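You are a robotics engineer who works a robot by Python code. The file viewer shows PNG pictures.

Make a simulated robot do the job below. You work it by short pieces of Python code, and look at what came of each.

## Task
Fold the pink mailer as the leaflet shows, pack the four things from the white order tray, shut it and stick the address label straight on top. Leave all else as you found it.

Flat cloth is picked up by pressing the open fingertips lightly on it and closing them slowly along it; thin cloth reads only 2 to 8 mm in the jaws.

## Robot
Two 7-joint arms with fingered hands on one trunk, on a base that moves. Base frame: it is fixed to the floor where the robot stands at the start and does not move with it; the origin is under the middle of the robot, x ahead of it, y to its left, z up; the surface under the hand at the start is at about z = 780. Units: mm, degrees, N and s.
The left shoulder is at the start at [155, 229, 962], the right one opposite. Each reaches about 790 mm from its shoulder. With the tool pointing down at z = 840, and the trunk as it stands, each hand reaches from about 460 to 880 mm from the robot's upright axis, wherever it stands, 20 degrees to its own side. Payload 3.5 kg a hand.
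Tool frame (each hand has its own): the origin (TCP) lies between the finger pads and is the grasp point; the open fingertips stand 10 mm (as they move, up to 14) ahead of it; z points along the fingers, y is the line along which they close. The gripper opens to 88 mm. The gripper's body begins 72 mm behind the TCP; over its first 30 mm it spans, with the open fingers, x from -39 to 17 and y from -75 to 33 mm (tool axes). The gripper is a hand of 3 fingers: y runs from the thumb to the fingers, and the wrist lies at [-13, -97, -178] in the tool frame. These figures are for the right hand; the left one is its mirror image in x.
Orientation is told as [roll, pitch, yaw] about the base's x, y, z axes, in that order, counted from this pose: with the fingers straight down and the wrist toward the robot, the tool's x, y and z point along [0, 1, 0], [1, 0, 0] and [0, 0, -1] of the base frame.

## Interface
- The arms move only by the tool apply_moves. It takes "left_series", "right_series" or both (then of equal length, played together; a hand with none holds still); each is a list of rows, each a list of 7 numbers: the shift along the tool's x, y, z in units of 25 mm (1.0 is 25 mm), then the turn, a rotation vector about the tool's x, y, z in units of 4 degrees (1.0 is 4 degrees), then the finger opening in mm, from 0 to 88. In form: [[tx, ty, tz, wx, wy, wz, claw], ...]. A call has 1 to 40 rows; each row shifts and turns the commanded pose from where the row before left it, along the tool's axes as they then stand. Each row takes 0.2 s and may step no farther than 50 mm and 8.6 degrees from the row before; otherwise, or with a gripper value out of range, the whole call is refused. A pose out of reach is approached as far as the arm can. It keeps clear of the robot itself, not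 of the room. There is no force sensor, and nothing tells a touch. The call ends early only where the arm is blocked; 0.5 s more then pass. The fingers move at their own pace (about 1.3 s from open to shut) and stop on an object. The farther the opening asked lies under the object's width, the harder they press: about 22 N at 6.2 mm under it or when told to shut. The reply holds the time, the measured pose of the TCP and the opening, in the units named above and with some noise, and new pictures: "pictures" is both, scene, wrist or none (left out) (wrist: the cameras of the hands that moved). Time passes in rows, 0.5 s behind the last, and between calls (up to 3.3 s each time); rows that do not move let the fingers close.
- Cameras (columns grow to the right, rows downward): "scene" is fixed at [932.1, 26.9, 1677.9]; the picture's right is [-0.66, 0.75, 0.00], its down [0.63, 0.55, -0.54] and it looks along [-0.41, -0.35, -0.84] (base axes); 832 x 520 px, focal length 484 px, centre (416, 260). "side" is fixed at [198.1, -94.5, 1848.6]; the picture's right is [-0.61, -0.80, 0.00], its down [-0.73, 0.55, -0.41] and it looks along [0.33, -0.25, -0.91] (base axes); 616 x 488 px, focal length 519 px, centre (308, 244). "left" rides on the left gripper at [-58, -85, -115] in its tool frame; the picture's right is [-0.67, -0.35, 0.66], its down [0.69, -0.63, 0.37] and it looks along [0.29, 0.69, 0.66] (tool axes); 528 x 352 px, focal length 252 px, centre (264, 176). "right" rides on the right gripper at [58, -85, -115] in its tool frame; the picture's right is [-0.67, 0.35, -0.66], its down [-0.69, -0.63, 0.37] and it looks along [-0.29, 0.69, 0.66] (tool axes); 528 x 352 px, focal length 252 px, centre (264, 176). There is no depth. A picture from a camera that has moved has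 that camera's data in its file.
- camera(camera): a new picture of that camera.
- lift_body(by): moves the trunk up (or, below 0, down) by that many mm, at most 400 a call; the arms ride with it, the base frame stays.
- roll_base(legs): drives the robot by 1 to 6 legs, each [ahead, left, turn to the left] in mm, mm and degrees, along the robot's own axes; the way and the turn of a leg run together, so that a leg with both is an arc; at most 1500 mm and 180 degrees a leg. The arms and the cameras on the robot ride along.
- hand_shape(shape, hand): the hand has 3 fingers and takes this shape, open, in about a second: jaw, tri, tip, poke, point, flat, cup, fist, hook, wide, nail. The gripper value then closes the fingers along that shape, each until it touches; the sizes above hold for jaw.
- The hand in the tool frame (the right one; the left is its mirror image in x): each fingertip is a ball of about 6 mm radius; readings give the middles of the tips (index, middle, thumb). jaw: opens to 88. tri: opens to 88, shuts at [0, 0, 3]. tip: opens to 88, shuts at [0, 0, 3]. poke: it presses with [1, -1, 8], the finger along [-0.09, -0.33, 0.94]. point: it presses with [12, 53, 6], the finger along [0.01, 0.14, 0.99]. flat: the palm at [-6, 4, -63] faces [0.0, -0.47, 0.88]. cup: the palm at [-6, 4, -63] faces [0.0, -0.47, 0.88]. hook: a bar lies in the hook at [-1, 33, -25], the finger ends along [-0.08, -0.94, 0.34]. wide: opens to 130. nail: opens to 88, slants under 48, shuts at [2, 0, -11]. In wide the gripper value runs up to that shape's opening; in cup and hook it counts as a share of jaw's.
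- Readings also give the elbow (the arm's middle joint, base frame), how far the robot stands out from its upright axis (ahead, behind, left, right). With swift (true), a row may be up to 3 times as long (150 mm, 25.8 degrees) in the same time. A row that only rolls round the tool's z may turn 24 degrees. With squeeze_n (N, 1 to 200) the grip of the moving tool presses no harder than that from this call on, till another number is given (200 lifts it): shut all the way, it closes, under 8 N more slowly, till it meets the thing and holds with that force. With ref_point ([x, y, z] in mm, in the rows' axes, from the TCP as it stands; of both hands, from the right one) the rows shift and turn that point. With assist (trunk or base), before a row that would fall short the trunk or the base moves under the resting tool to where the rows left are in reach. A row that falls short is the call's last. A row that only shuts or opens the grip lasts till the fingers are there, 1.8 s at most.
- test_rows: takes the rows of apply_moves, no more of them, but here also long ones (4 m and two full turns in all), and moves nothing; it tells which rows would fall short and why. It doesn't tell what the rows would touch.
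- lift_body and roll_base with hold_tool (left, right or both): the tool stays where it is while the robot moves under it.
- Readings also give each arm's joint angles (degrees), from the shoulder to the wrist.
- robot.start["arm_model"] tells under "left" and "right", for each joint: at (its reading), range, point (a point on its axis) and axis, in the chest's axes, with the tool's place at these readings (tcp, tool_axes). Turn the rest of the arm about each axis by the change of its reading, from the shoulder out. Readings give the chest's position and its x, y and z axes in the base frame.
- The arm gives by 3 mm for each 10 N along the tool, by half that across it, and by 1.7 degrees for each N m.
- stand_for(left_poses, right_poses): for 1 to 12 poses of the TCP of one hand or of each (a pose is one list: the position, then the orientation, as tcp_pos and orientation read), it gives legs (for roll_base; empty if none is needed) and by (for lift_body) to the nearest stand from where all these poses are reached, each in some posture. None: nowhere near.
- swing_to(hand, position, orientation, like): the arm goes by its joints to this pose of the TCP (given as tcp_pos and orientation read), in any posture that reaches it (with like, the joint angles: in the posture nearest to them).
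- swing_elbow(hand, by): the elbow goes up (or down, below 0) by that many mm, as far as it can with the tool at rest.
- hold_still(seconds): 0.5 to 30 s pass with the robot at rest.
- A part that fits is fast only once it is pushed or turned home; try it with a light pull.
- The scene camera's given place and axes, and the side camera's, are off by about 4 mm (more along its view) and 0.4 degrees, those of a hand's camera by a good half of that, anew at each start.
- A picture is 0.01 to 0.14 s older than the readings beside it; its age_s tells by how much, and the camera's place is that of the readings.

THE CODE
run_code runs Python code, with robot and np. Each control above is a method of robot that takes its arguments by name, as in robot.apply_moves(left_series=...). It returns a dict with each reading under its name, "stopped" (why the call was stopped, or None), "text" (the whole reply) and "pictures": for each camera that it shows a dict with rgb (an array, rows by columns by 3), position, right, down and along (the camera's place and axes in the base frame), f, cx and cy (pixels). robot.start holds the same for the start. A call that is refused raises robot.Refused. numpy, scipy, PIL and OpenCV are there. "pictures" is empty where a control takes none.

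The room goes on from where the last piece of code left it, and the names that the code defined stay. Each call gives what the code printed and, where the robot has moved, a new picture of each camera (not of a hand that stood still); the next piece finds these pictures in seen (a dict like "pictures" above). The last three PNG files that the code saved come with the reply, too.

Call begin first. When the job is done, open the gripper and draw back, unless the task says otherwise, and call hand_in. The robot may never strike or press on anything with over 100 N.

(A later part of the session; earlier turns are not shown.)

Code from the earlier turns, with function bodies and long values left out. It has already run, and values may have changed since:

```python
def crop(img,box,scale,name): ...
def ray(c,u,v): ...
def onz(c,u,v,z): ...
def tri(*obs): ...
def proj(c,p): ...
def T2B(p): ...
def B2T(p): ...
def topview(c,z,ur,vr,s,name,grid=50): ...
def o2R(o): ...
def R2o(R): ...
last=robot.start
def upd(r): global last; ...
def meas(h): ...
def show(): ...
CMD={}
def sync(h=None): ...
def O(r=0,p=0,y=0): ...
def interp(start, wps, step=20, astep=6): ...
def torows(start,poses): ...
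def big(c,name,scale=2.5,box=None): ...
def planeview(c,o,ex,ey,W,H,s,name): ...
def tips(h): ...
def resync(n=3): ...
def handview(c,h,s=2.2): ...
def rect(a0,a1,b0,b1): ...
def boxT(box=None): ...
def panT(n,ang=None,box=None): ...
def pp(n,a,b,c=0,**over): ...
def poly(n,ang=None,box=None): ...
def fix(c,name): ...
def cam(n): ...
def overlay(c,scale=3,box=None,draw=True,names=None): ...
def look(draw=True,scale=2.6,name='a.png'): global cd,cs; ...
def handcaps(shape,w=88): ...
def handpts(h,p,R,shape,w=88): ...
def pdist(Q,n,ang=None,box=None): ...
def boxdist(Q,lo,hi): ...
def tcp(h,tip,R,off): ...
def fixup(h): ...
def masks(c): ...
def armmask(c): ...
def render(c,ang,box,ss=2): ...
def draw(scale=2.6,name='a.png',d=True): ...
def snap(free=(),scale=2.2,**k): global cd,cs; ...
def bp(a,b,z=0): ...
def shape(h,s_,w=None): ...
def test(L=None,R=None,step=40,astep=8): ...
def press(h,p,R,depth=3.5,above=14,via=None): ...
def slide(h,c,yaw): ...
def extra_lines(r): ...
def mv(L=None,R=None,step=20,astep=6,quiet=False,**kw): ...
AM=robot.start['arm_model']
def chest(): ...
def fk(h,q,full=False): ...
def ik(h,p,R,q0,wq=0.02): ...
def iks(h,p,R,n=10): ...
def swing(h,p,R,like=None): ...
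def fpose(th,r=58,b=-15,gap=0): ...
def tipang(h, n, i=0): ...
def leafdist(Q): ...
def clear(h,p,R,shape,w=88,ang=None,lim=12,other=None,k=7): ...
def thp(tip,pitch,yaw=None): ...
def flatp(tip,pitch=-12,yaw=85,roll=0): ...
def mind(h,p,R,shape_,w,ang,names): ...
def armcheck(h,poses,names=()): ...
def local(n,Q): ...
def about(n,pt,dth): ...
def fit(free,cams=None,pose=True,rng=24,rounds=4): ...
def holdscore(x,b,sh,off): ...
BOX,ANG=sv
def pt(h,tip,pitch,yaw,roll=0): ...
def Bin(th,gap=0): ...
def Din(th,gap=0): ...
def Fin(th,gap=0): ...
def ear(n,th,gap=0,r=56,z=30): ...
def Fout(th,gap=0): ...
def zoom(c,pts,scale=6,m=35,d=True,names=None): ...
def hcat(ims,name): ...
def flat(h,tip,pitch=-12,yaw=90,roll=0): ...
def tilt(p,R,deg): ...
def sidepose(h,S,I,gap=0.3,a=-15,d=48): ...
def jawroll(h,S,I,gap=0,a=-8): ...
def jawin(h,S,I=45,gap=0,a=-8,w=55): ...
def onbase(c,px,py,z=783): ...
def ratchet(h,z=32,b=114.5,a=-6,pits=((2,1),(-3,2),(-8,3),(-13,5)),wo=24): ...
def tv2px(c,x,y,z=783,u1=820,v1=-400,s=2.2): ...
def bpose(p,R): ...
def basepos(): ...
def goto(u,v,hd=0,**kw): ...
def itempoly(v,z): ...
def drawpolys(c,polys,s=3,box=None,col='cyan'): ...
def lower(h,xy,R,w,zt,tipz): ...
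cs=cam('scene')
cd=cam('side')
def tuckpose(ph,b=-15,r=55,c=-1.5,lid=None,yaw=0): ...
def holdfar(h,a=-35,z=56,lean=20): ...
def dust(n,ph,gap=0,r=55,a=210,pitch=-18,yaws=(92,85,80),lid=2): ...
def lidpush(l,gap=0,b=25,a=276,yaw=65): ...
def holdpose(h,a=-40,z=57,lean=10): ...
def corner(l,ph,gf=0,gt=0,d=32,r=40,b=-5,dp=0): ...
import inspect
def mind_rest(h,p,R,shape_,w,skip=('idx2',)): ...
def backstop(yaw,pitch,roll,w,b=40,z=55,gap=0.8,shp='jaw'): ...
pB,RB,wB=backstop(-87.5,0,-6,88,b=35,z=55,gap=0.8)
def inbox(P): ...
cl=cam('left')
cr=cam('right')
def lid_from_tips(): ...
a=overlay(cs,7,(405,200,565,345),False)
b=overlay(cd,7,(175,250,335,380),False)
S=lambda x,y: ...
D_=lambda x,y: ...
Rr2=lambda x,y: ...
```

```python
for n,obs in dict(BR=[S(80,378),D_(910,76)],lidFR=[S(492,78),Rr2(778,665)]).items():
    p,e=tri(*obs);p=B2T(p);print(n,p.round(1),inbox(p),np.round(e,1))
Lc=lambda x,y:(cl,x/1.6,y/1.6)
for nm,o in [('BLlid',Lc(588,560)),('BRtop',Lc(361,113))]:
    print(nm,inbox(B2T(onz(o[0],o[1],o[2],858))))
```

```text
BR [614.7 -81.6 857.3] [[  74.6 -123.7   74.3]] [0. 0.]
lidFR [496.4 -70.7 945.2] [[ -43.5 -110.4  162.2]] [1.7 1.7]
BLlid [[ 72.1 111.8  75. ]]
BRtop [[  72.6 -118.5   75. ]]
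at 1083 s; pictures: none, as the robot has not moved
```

```python
BOX['c'][:2]=[535,39.8];BOX['yaw']=1.7;ANG['lid']=54;ANG['tuck']=66
print(lid_from_tips(),inbox(tips('left')))
ex=boxT()[:3,0]
d=inbox(tips('left'))[[0,2],0].min()-85.3
mv(L=[(CMD['left'][0]-ex*d,RB,88)],step=5)
print(inbox(tips('left')))
print(CMD['right'][0],meas('right')[0],last['right_width'])
seq=[corner(l,ph,0,0,34,40,22) for l,ph in [(54.5,70),(55,78),(55,86)]]
for q in seq: print(q[0].round(1),R2o(q[1]).round(1),round(q[2],1))
```

```text
([53.8, 53.3], 73.1, array([260.9,  26.6,  -9.2]), array([339.2,  21.3,  -9.2])) [[ 94.6 -10.8  53.4]
 [108.  -11.7  50.4]
 [ 93.5  88.1  53.6]]
left at [623.1  81.7 839.7] [ -5.9  -0.1 -85. ] err [-0.3  0.3  1.7] w 79.4 q [81, 31, -45, 69, 119, -91, -12]
[[ 86.7  -9.7  55.3]
 [100.1 -10.7  52.3]
 [ 85.8  89.2  55.5]]
[492.10290248  62.89759711 930.62080201] [490.7054954   60.04312434 930.8       ] 58.2
[487.5  60.4 931.1] [ 0.  -1.8  1.7] 57.1
[488.   60.4 927.5] [-0.  -6.7  1.7] 54.9
[489.4  60.5 925.2] [  0.  -11.1   1.7] 52.4
at 1086 s; pictures: scene, left, side
```

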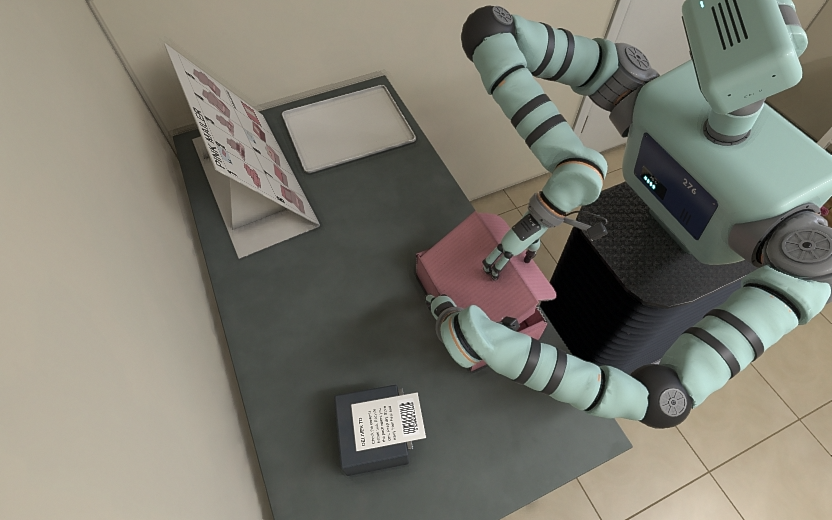

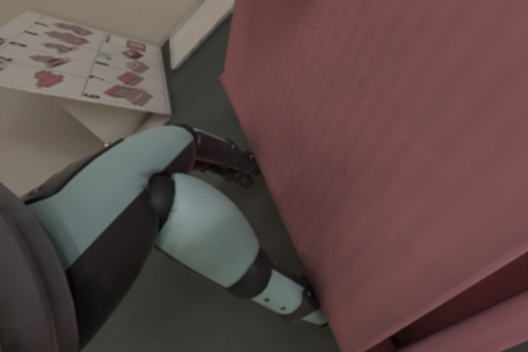

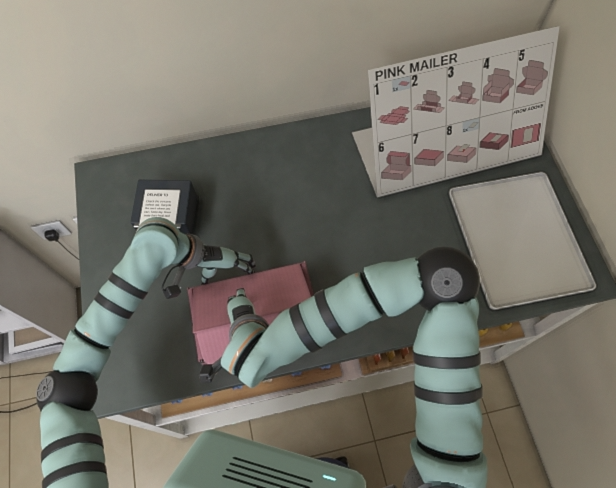

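```python
fixup('right')
def cstep(l,ph,d=36,r=40,b=22,n=3,gf=0,gt=0,wq=None):
    p,R_,w,ang=corner(l,ph,gf,gt,d,r,b)
    w0=CMD['right'][2]
    if wq is not None: w=wq
    elif abs(w-w0)<3.2: w=w0 if abs(w-w0)<1.6 else w0+np.sign(w-w0)*3.2
    S_=interp(CMD['right'],[(p,R_,w0,n)],50,8)
    S_=[(s[0],s[1],w0 if i<len(S_)//2 else w) for i,s in enumerate(S_)]
    r_=upd(robot.apply_moves(right_series=torows(CMD['right'],S_)))
    CMD['right']=S_[-1];ANG.update(ang)
    print('step',l,ph,'w',round(w,1),last['right_width'],'err',(meas('right')[0]-p).round(1),r_.get('stopped'),extra_lines(r_),lid_from_tips())
cstep(54.5,85);cstep(55,96)
look(True,2.6,'a.png')
cl=cam('left');overlay(cl,1.6).save('b.png')
cr=cam('right');overlay(cr,2.0).save('c.png')
```

```text
step 54.5 85 w 54.1 48.0 err [-1.8  0.1  1.3] None [] ([56.2, 55.8], 83.3, array([266.3,  26.9,  -9.1]), array([332.2,  22.1,  -9.2]))
step 55 96 w 50.0 50.9 err [-1.8 -0.   0.4] None [] ([55.9, 56.0], 91.0, array([264.1,  28. ,  -9.4]), array([338. ,  21.4,  -9.2]))
at 1092 s; pictures: scene, right, side, a.png, b.png, c.png
```

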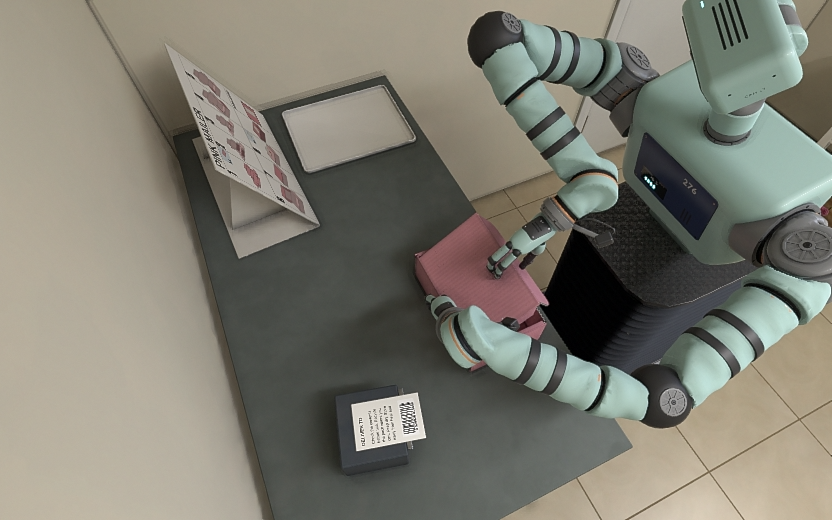

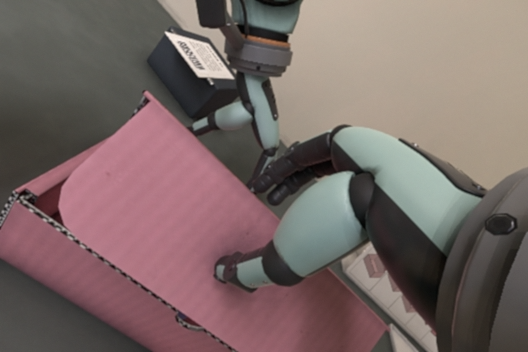

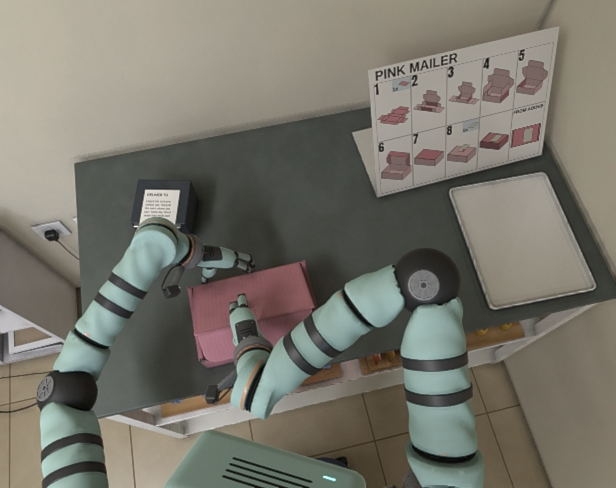

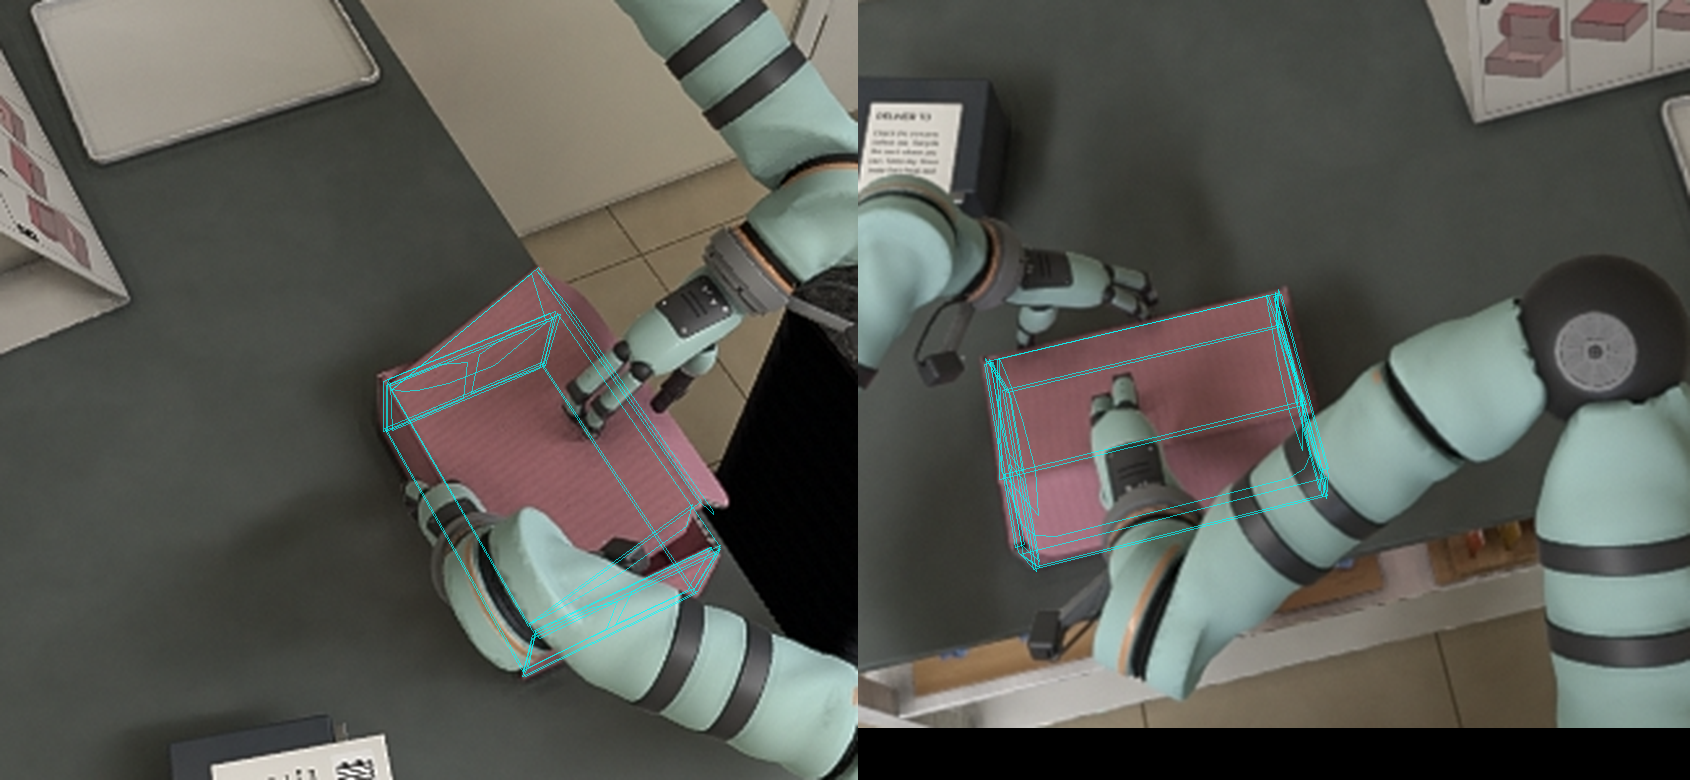

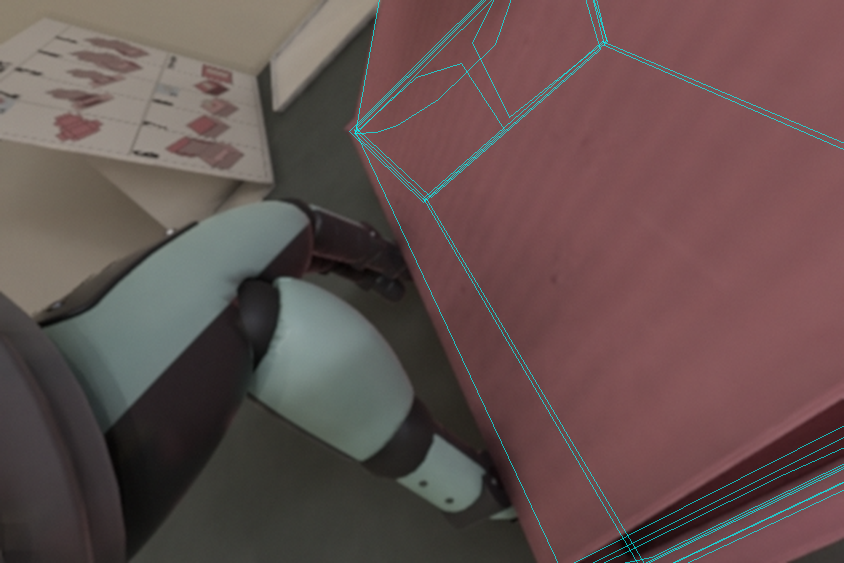

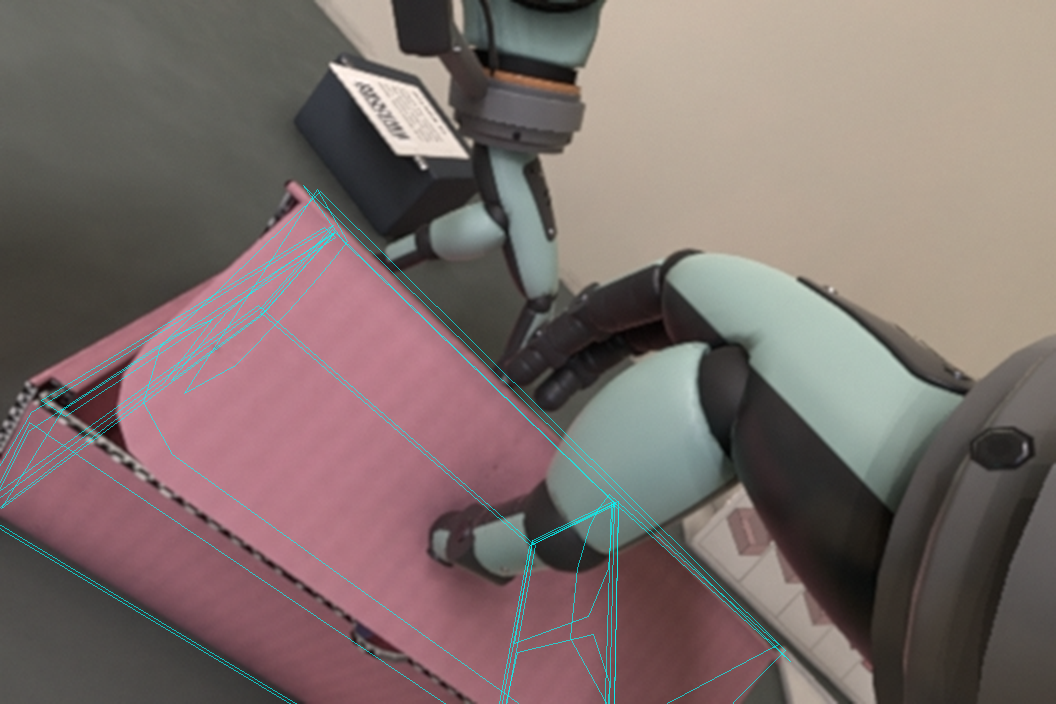

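```python
BOX['c'][:2]=[537.3,40.5];BOX['yaw']=1.3
print(lid_from_tips(),inbox(tips('left')))
ANG['lid']=57
fit(['tuck'],pose=False)
a,_=zoom(cs,np.array([pp('tuck',369,86),pp('tuck',369,-86),pp('lid',298,108),pp('lid',298,-108),bp(-75,120,0)]),7,15,True,['lid','tuck','F']);a.save('a.png')
overlay(cr,2.0,None,True,['lid','tuck','F']).save('c.png')
```

```text
([56.6, 56.7], 87.3, array([266.1,  27.3,  -9.4]), array([338. ,  20.3,  -9.2])) [[ 84.3  -9.5  55.4]
 [ 97.8 -10.3  52.5]
 [ 82.7  89.4  55.8]]
fit 4117 {'tuck': 79.5}
at 1092 s; pictures: a.png, c.png
```

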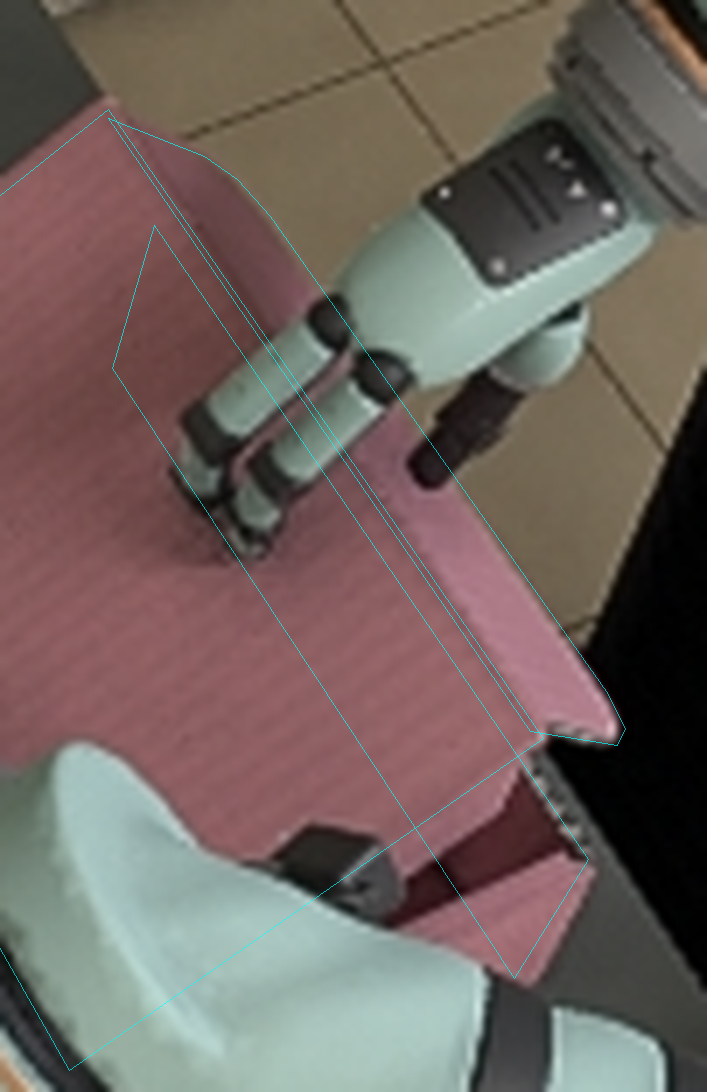

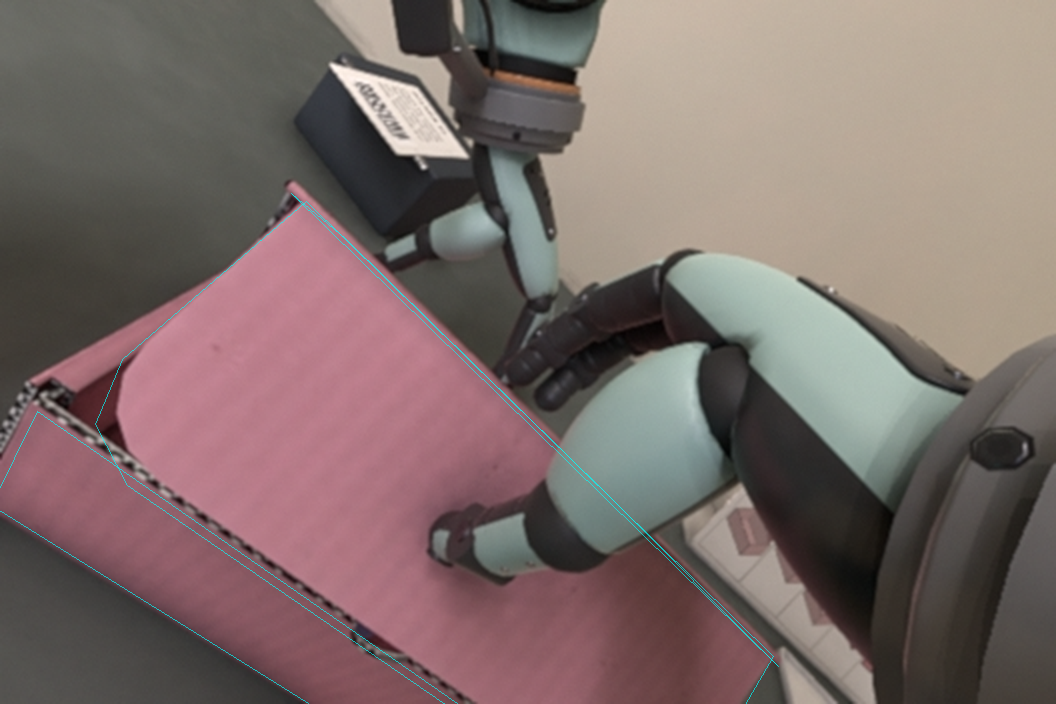

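```python
fixup('right')
cstep(57,101,d=32,r=40,n=4)
cs=cam('scene');cd=cam('side');cr=cam('right');cl=cam('left')
ANG['lid']=57.5
fit(['tuck'],pose=False)
a,_=zoom(cs,np.array([pp('tuck',369,86),pp('tuck',369,-86),pp('lid',298,108),pp('lid',298,-108),bp(-75,120,0)]),7,15,True,['lid','tuck','F'])
b,_=zoom(cd,np.array([pp('tuck',369,86),pp('tuck',369,-86),pp('lid',298,108),pp('lid',298,-108),bp(-75,120,0),bp(75,120,75),bp(75,-120,75)]),6,15,True,['lid','tuck','F'])
hcat([a,b],'a.png')
overlay(cr,2.0,None,True,['lid','tuck','F']).save('c.png')
```

```text
step 57 101 w 45.6 46.7 err [ 1.7 -1.   1.6] None [] ([56.2, 56.3], 101.2, array([266.1,  26.6,  -9.4]), array([339.5,  19.8,  -9.2]))
fit 4232 {'tuck': 93.5}
at 1096 s; pictures: scene, right, side, a.png, c.png
```

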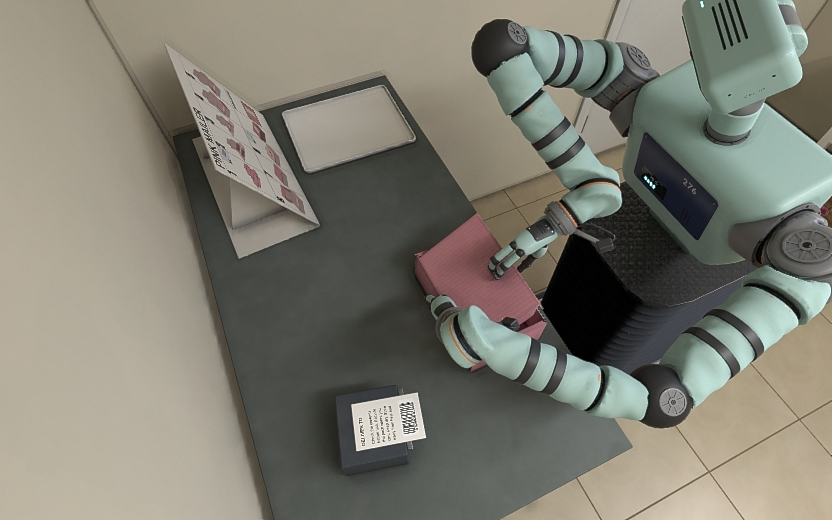

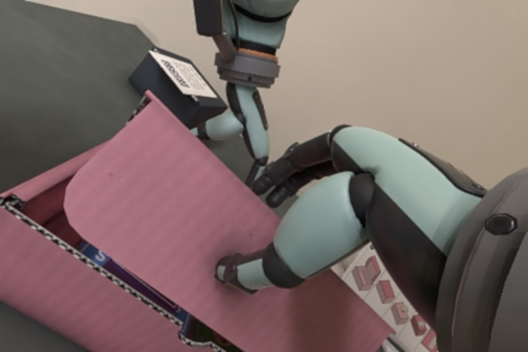

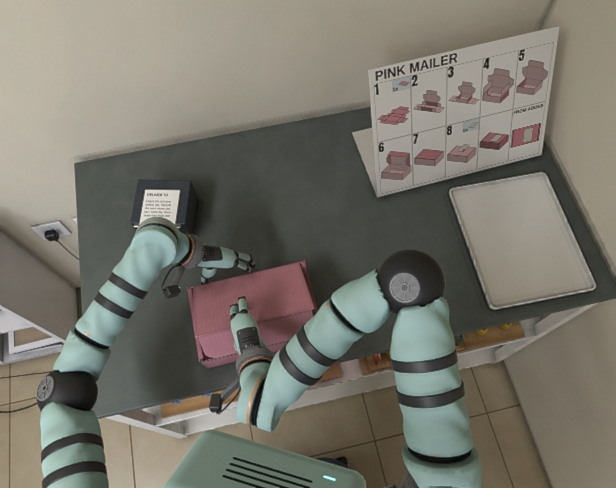

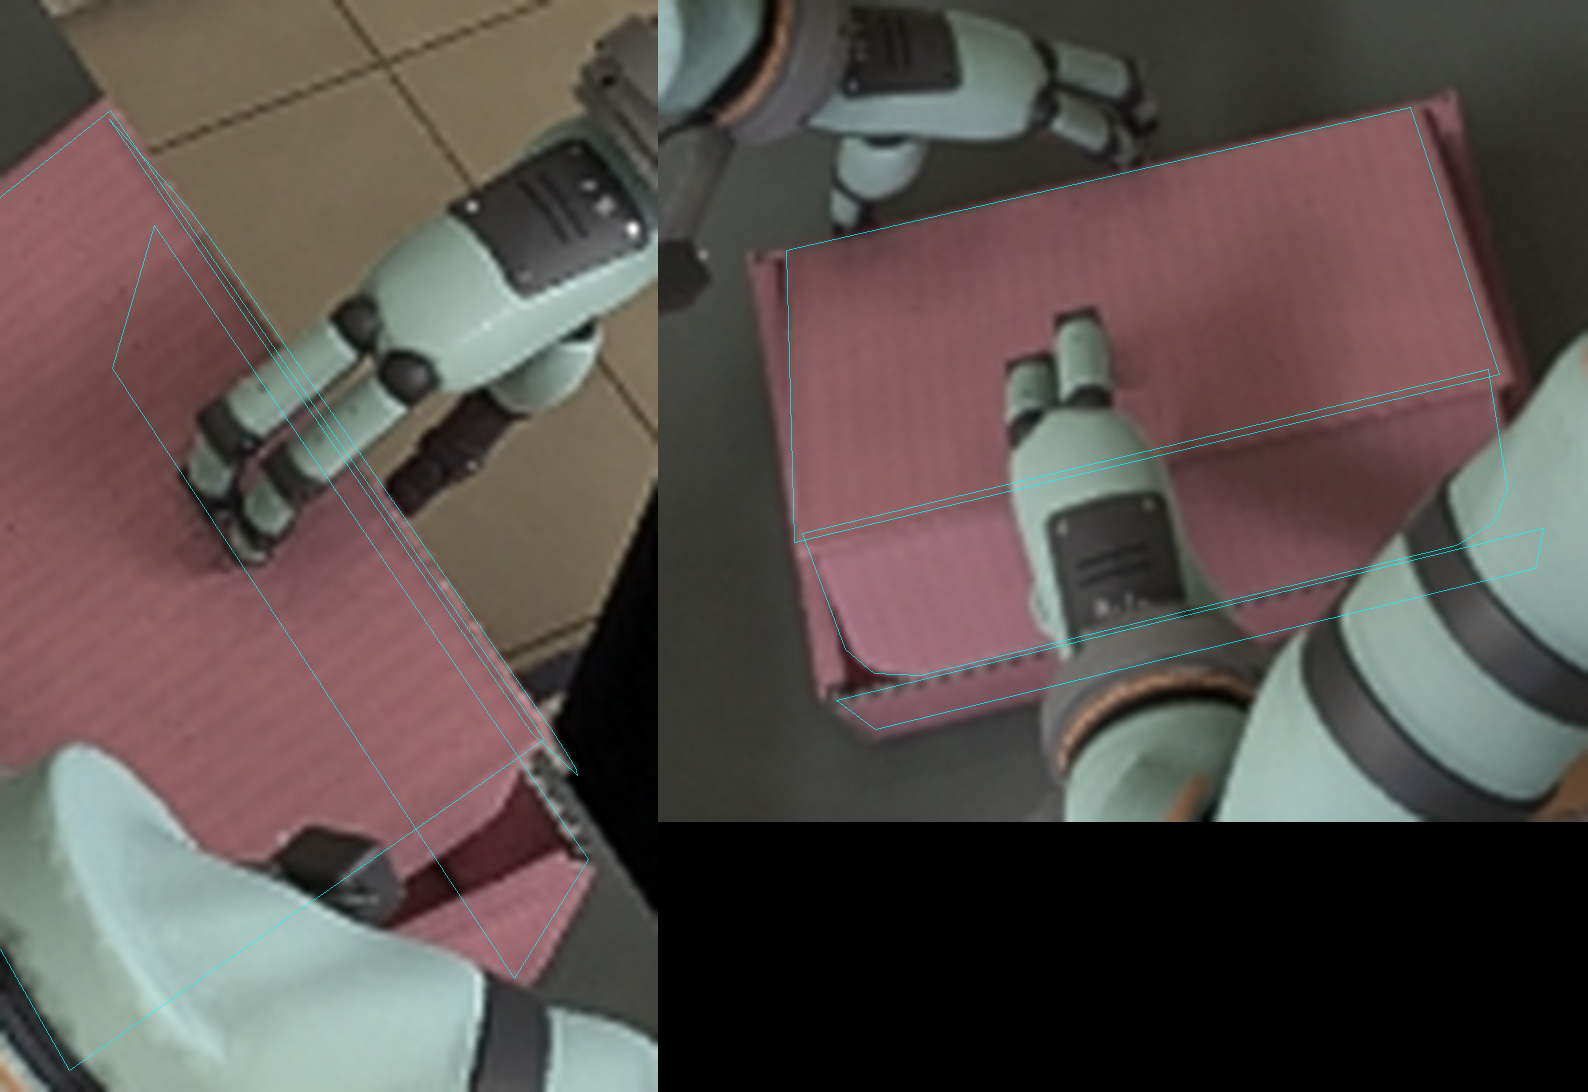

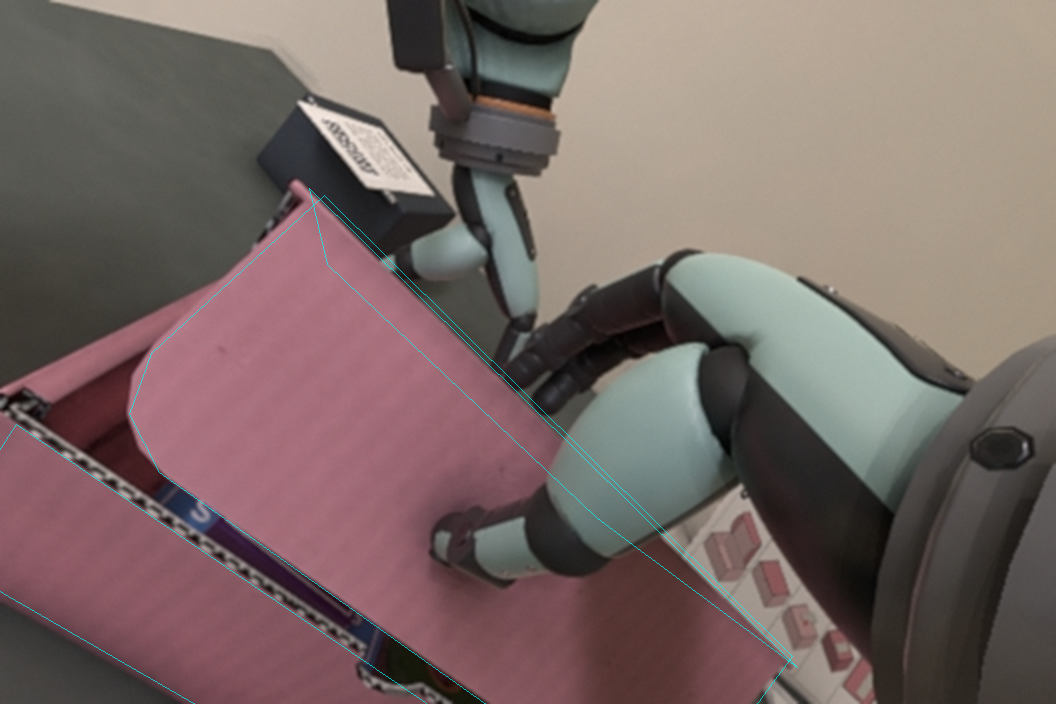

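```python
fixup('right')
cstep(57,113,d=32,r=40,n=4)
def lk(lid,tuck):
    global cs,cd,cr,cl
    cs=cam('scene');cd=cam('side');cr=cam('right');cl=cam('left')
    ANG['lid']=lid;ANG['tuck']=tuck
    a,_=zoom(cs,np.array([pp('tuck',369,86),pp('tuck',369,-86),pp('lid',298,108),pp('lid',298,-108),bp(-75,120,0)]),6,15,True,['lid','tuck','F'])
    b,_=zoom(cd,np.array([pp('tuck',369,86),pp('tuck',369,-86),pp('lid',298,108),pp('lid',298,-108),bp(-75,120,0),bp(75,120,75),bp(75,-120,75)]),6,15,True,['lid','tuck','F'])
    hcat([a,b],'a.png')
    overlay(cr,2.0,None,True,['lid','tuck','F']).save('c.png')
    print('tip',inbox(pp('tuck',369,0,-3)))
lk(57.5,105.5)
```

```text
step 57 113 w 40.6 42.4 err [ 0.4  0.6 -1. ] None [] ([57.4, 57.2], 112.3, array([264.4,  27.9,  -9.2]), array([339.7,  22.2,  -9.2]))
tip [[-71.2   0.   86.8]]
at 1100 s; pictures: scene, right, side, a.png, c.png
```

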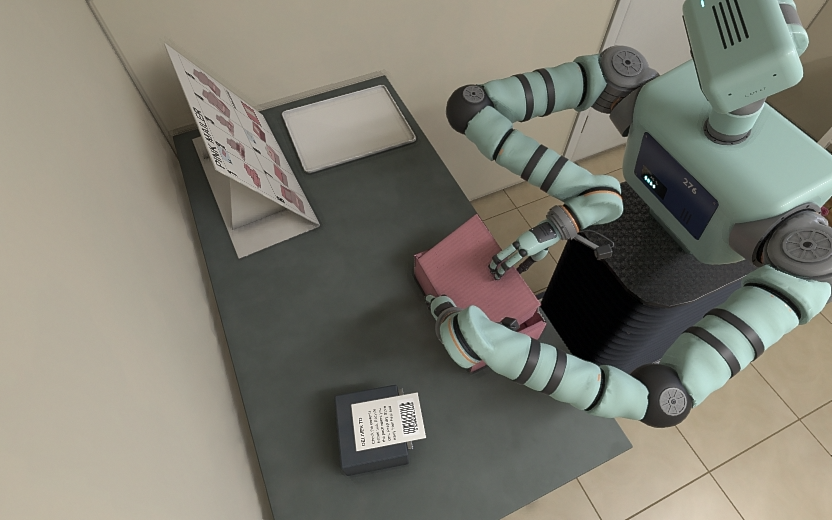

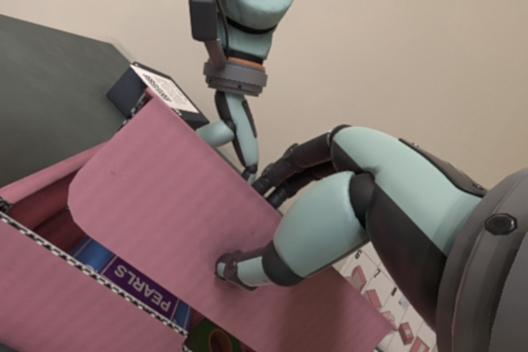

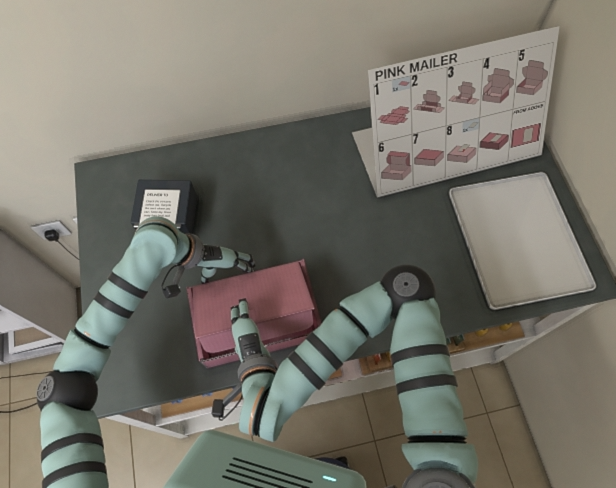

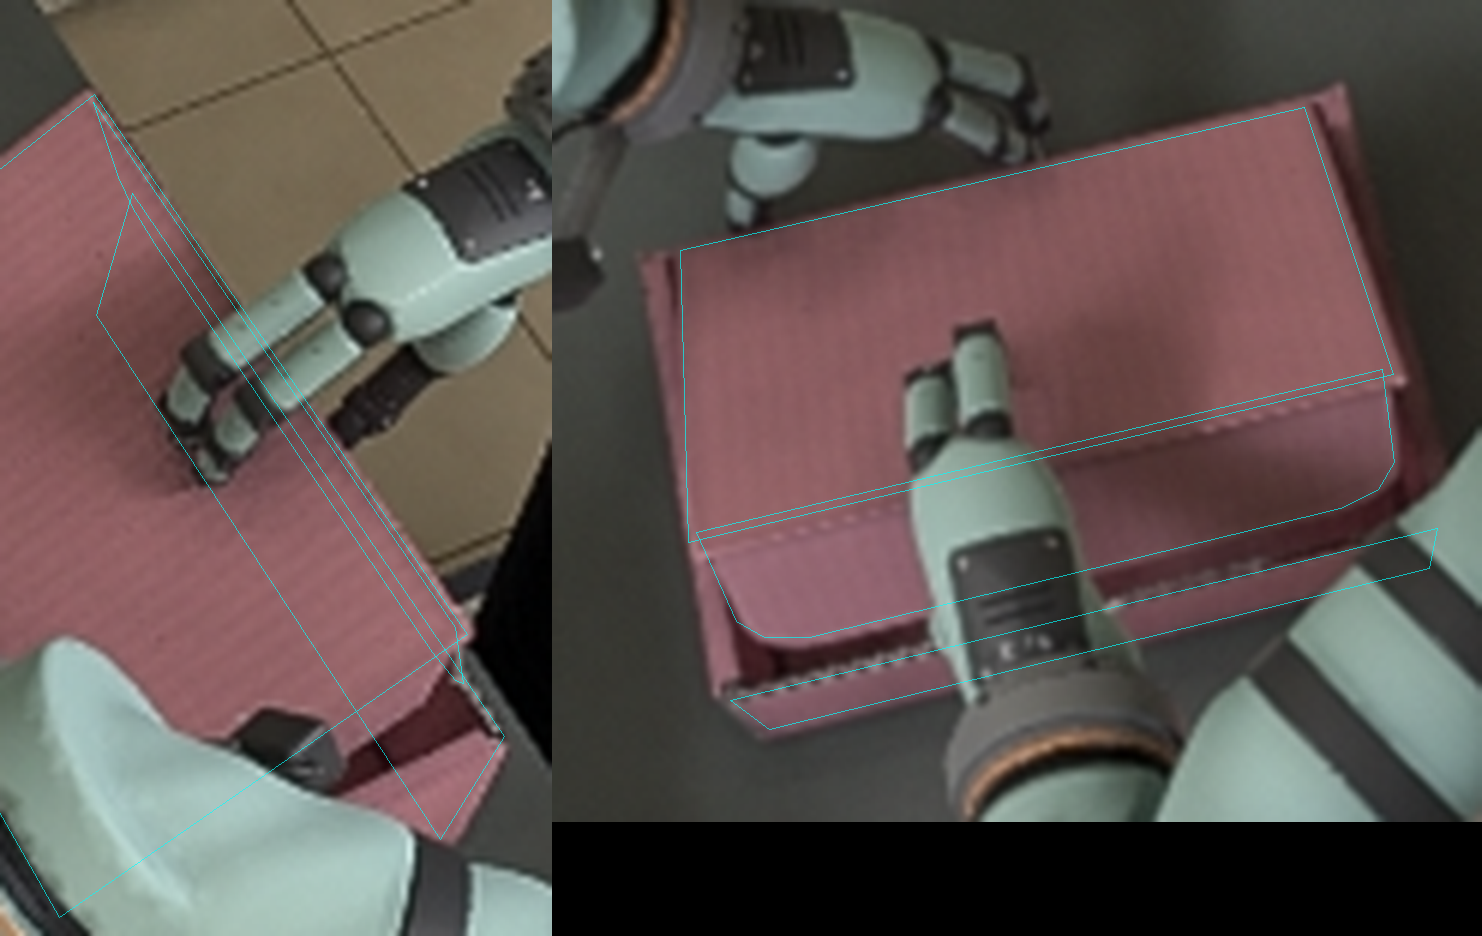

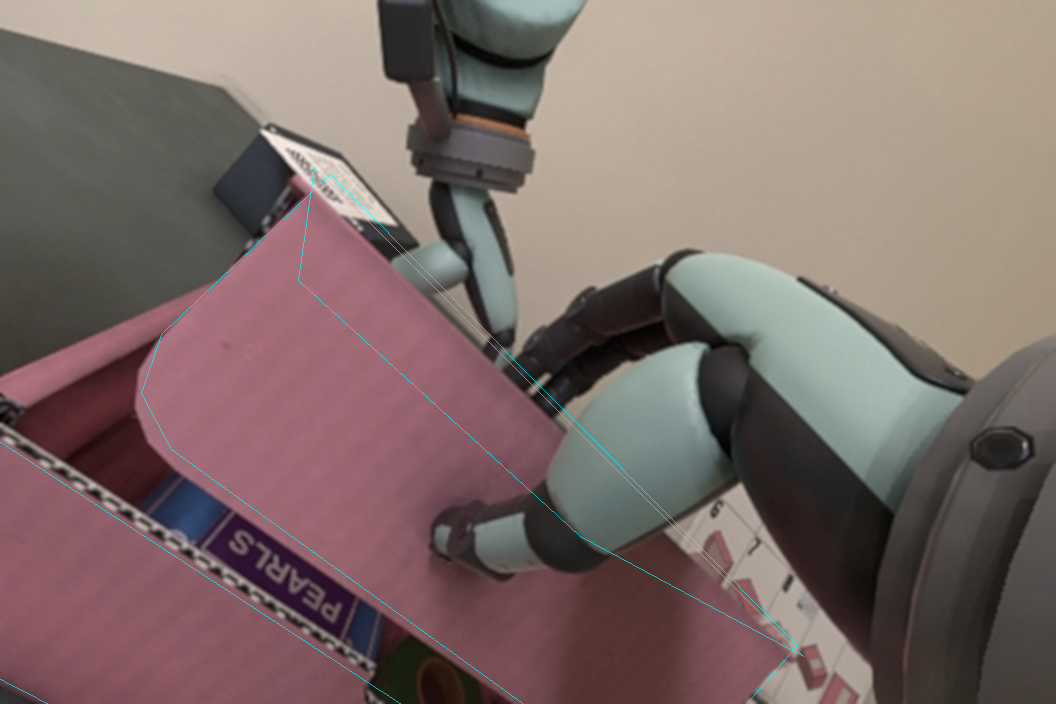

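```python
print(last['right_elbow'] if 'right_elbow' in last else [k for k in last], np.round(last['right_joint angles']))
fixup('right')
seq=[corner(l,ph,0,0,33,40,22) for l,ph in [(59,115),(62,115),(65,114)]]
test(R=[(q[0],q[1],q[2]) for q in seq]);armcheck('right',[(q[0],q[1],q[2],q[3]) for q in seq],['tuck','F','SR','lid'])
cstep(59,115,d=33,r=40,n=2,wq=CMD['right'][2])
cstep(64.5,115,d=33,r=40,n=5,wq=CMD['right'][2])
lk(64.5,106)
```

```text
[311.5, -374.9, 1063.6] [ 101.   35.  -83.  134.   85. -152.  174.]
3 rows: ['right hand would fall short: row 2 (row 2: joint 6, 7 at its end (1 is at the shoulder); short by 4.0 mm and 2.0 degrees; another posture of the arm reaches the last pose; with assist the robot looks for a place from which the rows are in reach)']
right keep worst (78, 'table', 2) elbow z [1000, 992, 915]
right mid worst (29, 'table', 2) elbow z [990, 992, 843]
step 59 115 w 40.6 41.3 err [ 0.7 -1.5 -0.5] None [] ([58.8, 58.9], 114.5, array([262.7,  24.9,  -9.4]), array([338.9,  21.3,  -9.2]))
step 64.5 115 w 40.6 41.2 err [ 4.6 -1.4  7.7] None ['right hand out of reach, approached as far as the arm can: row 3 (row 3: joint 6, 7 at its end (1 is at the shoulder); short by 4.0 mm and 1.0 degrees)'] ([60.2, 60.3], 115.4, array([262.3,  25.2,  -9.4]), array([339. ,  20.9,  -9.2]))
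tip [[-71.2  -0.   68.7]]
at 1105 s; pictures: scene, right, side, a.png, c.png
```

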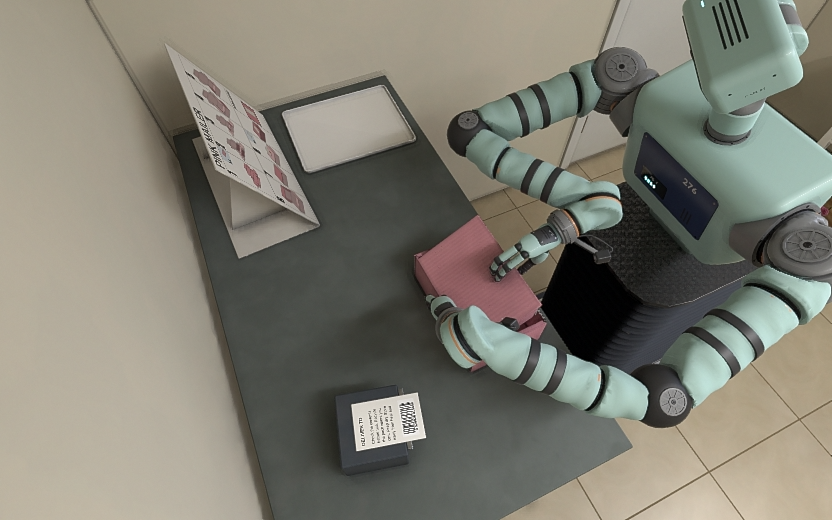

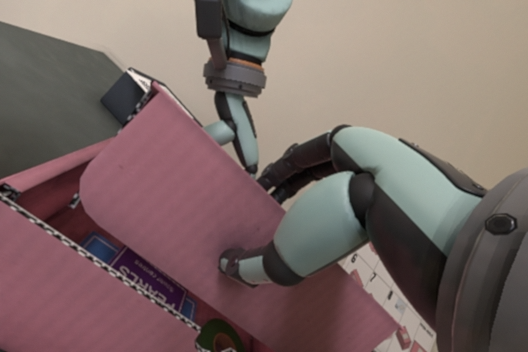

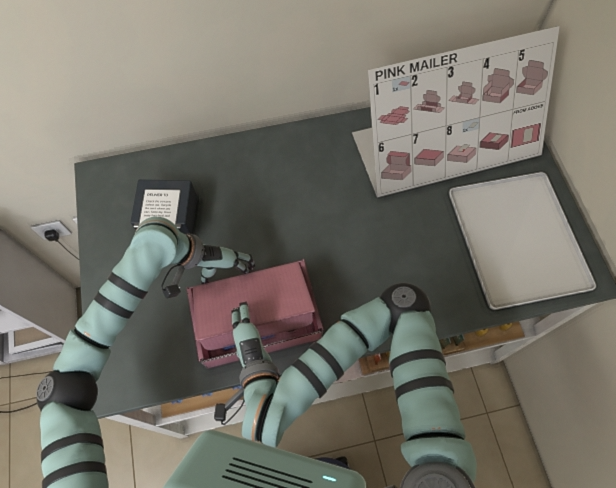

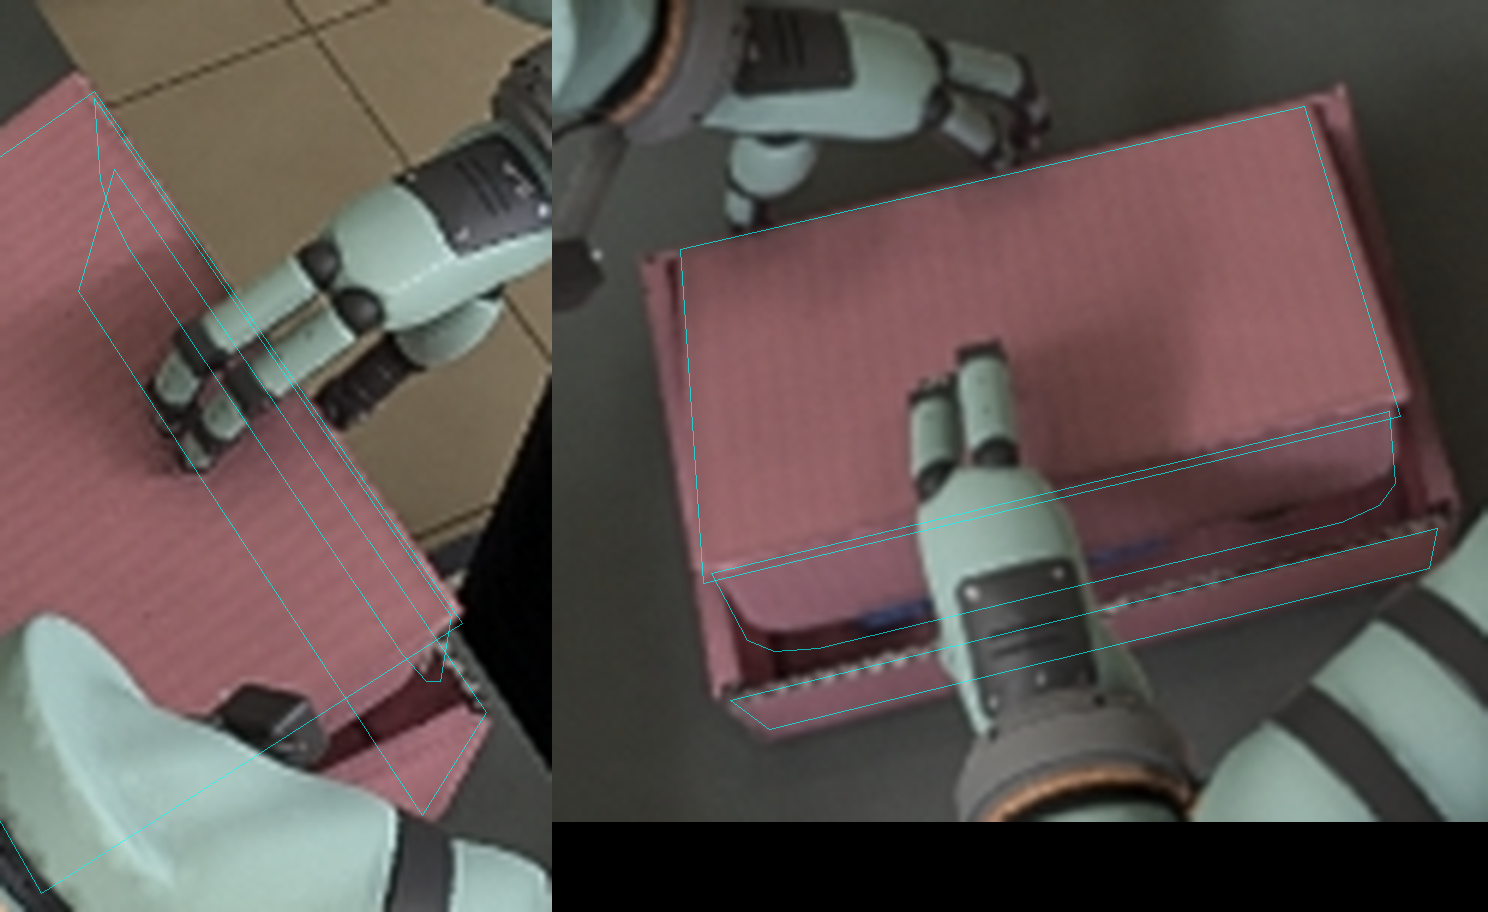

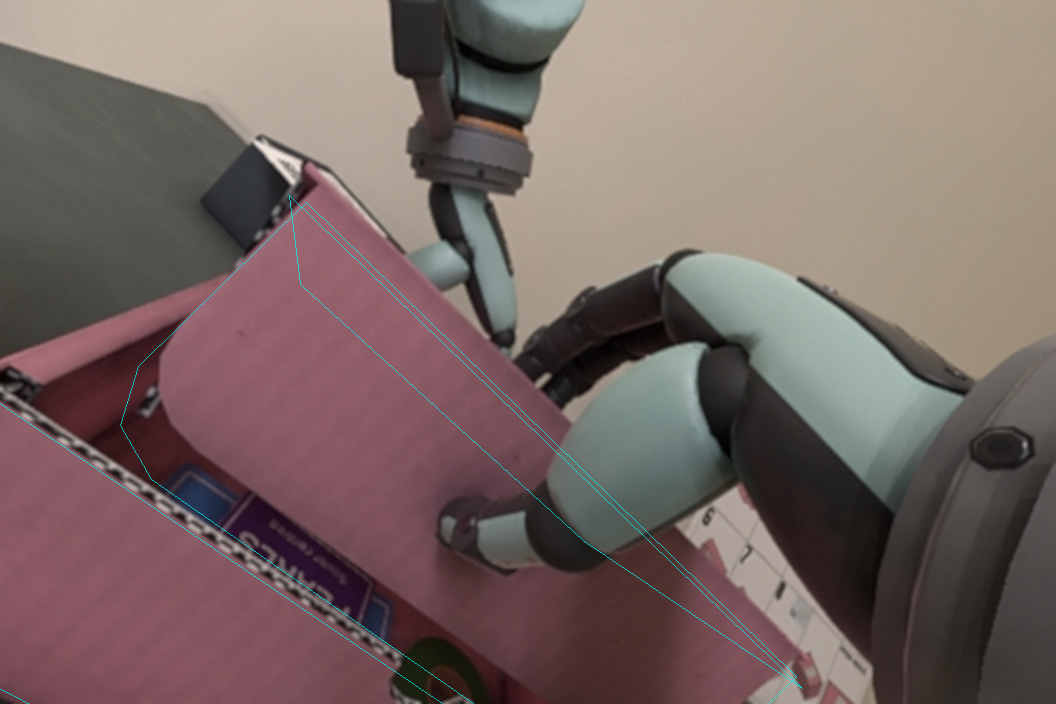

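```python
w_=CMD['right'][2];sync('right');CMD['right']=(CMD['right'][0],CMD['right'][1],w_)
print(CMD['right'][0],R2o(CMD['right'][1]),np.round(last['right_joint angles']),last['right_elbow'],AM['right']['range'])
ims=[]
for l,ph in [(60.5,112),(61,116)]:
    ANG['lid']=l;ANG['tuck']=ph;ims.append(overlay(cr,1.6,None,True,['lid','tuck','F']));print(inbox(pp('tuck',369,0,-3)))
hcat(ims,'a.png')
ANG['lid']=60.5;ANG['tuck']=113
for l,ph,d,r in [(60.3,115.4,36,41),(63,112,35,39),(66,109,34,37),(70,106,34,34),(75,102,36,26)]:
    q=corner(l,ph,0,0,d,r,21);print(l,ph,q[0].round(1),R2o(q[1]).round(1),round(q[2],1));test(R=[q[:3]])
```

```text
[494.8682005   60.08655531 907.3       ] [  0.2 -34.3   1.4] [  89.   32.  -78.  134.   82. -166.  174.] [305.2, -379.2, 997.1] [[-66.0, 170.0], [-23.0, 147.0], [-147.0, 147.0], [2.0, 144.0], [-164.0, 164.0], [-164.0, 164.0], [-172.0, 172.0]]
[[-63.9   0.   77.4]]
[[-59.    0.   75.6]]
60.3 115.4 [495.2  60.5 907.2] [ -0.  -32.    1.3] 41.9
1 rows: ['every row is in reach']
63 112 [491.5  60.5 903.2] [ -0.  -32.    1.3] 41.8
1 rows: ['every row is in reach']
66 109 [487.9  60.4 898.4] [ -0.  -32.6   1.3] 41.4
1 rows: ['every row is in reach']
70 106 [484.6  60.3 891.4] [  0.  -32.5   1.3] 40.8
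1 rows: ['right hand would fall short: row 1 (row 1: joint 6, 7 at its end (1 is at the shoulder); short by 10.0 mm and 1.0 degrees; another posture of the arm reaches the last pose; with assist the robot looks for a place from which the rows are in reach)']
75 102 [482.5  60.3 884.4] [ -0.  -26.8   1.3] 39.2
1 rows: ['every row is in reach']
at 1107 s; pictures: scene, side, a.png
```

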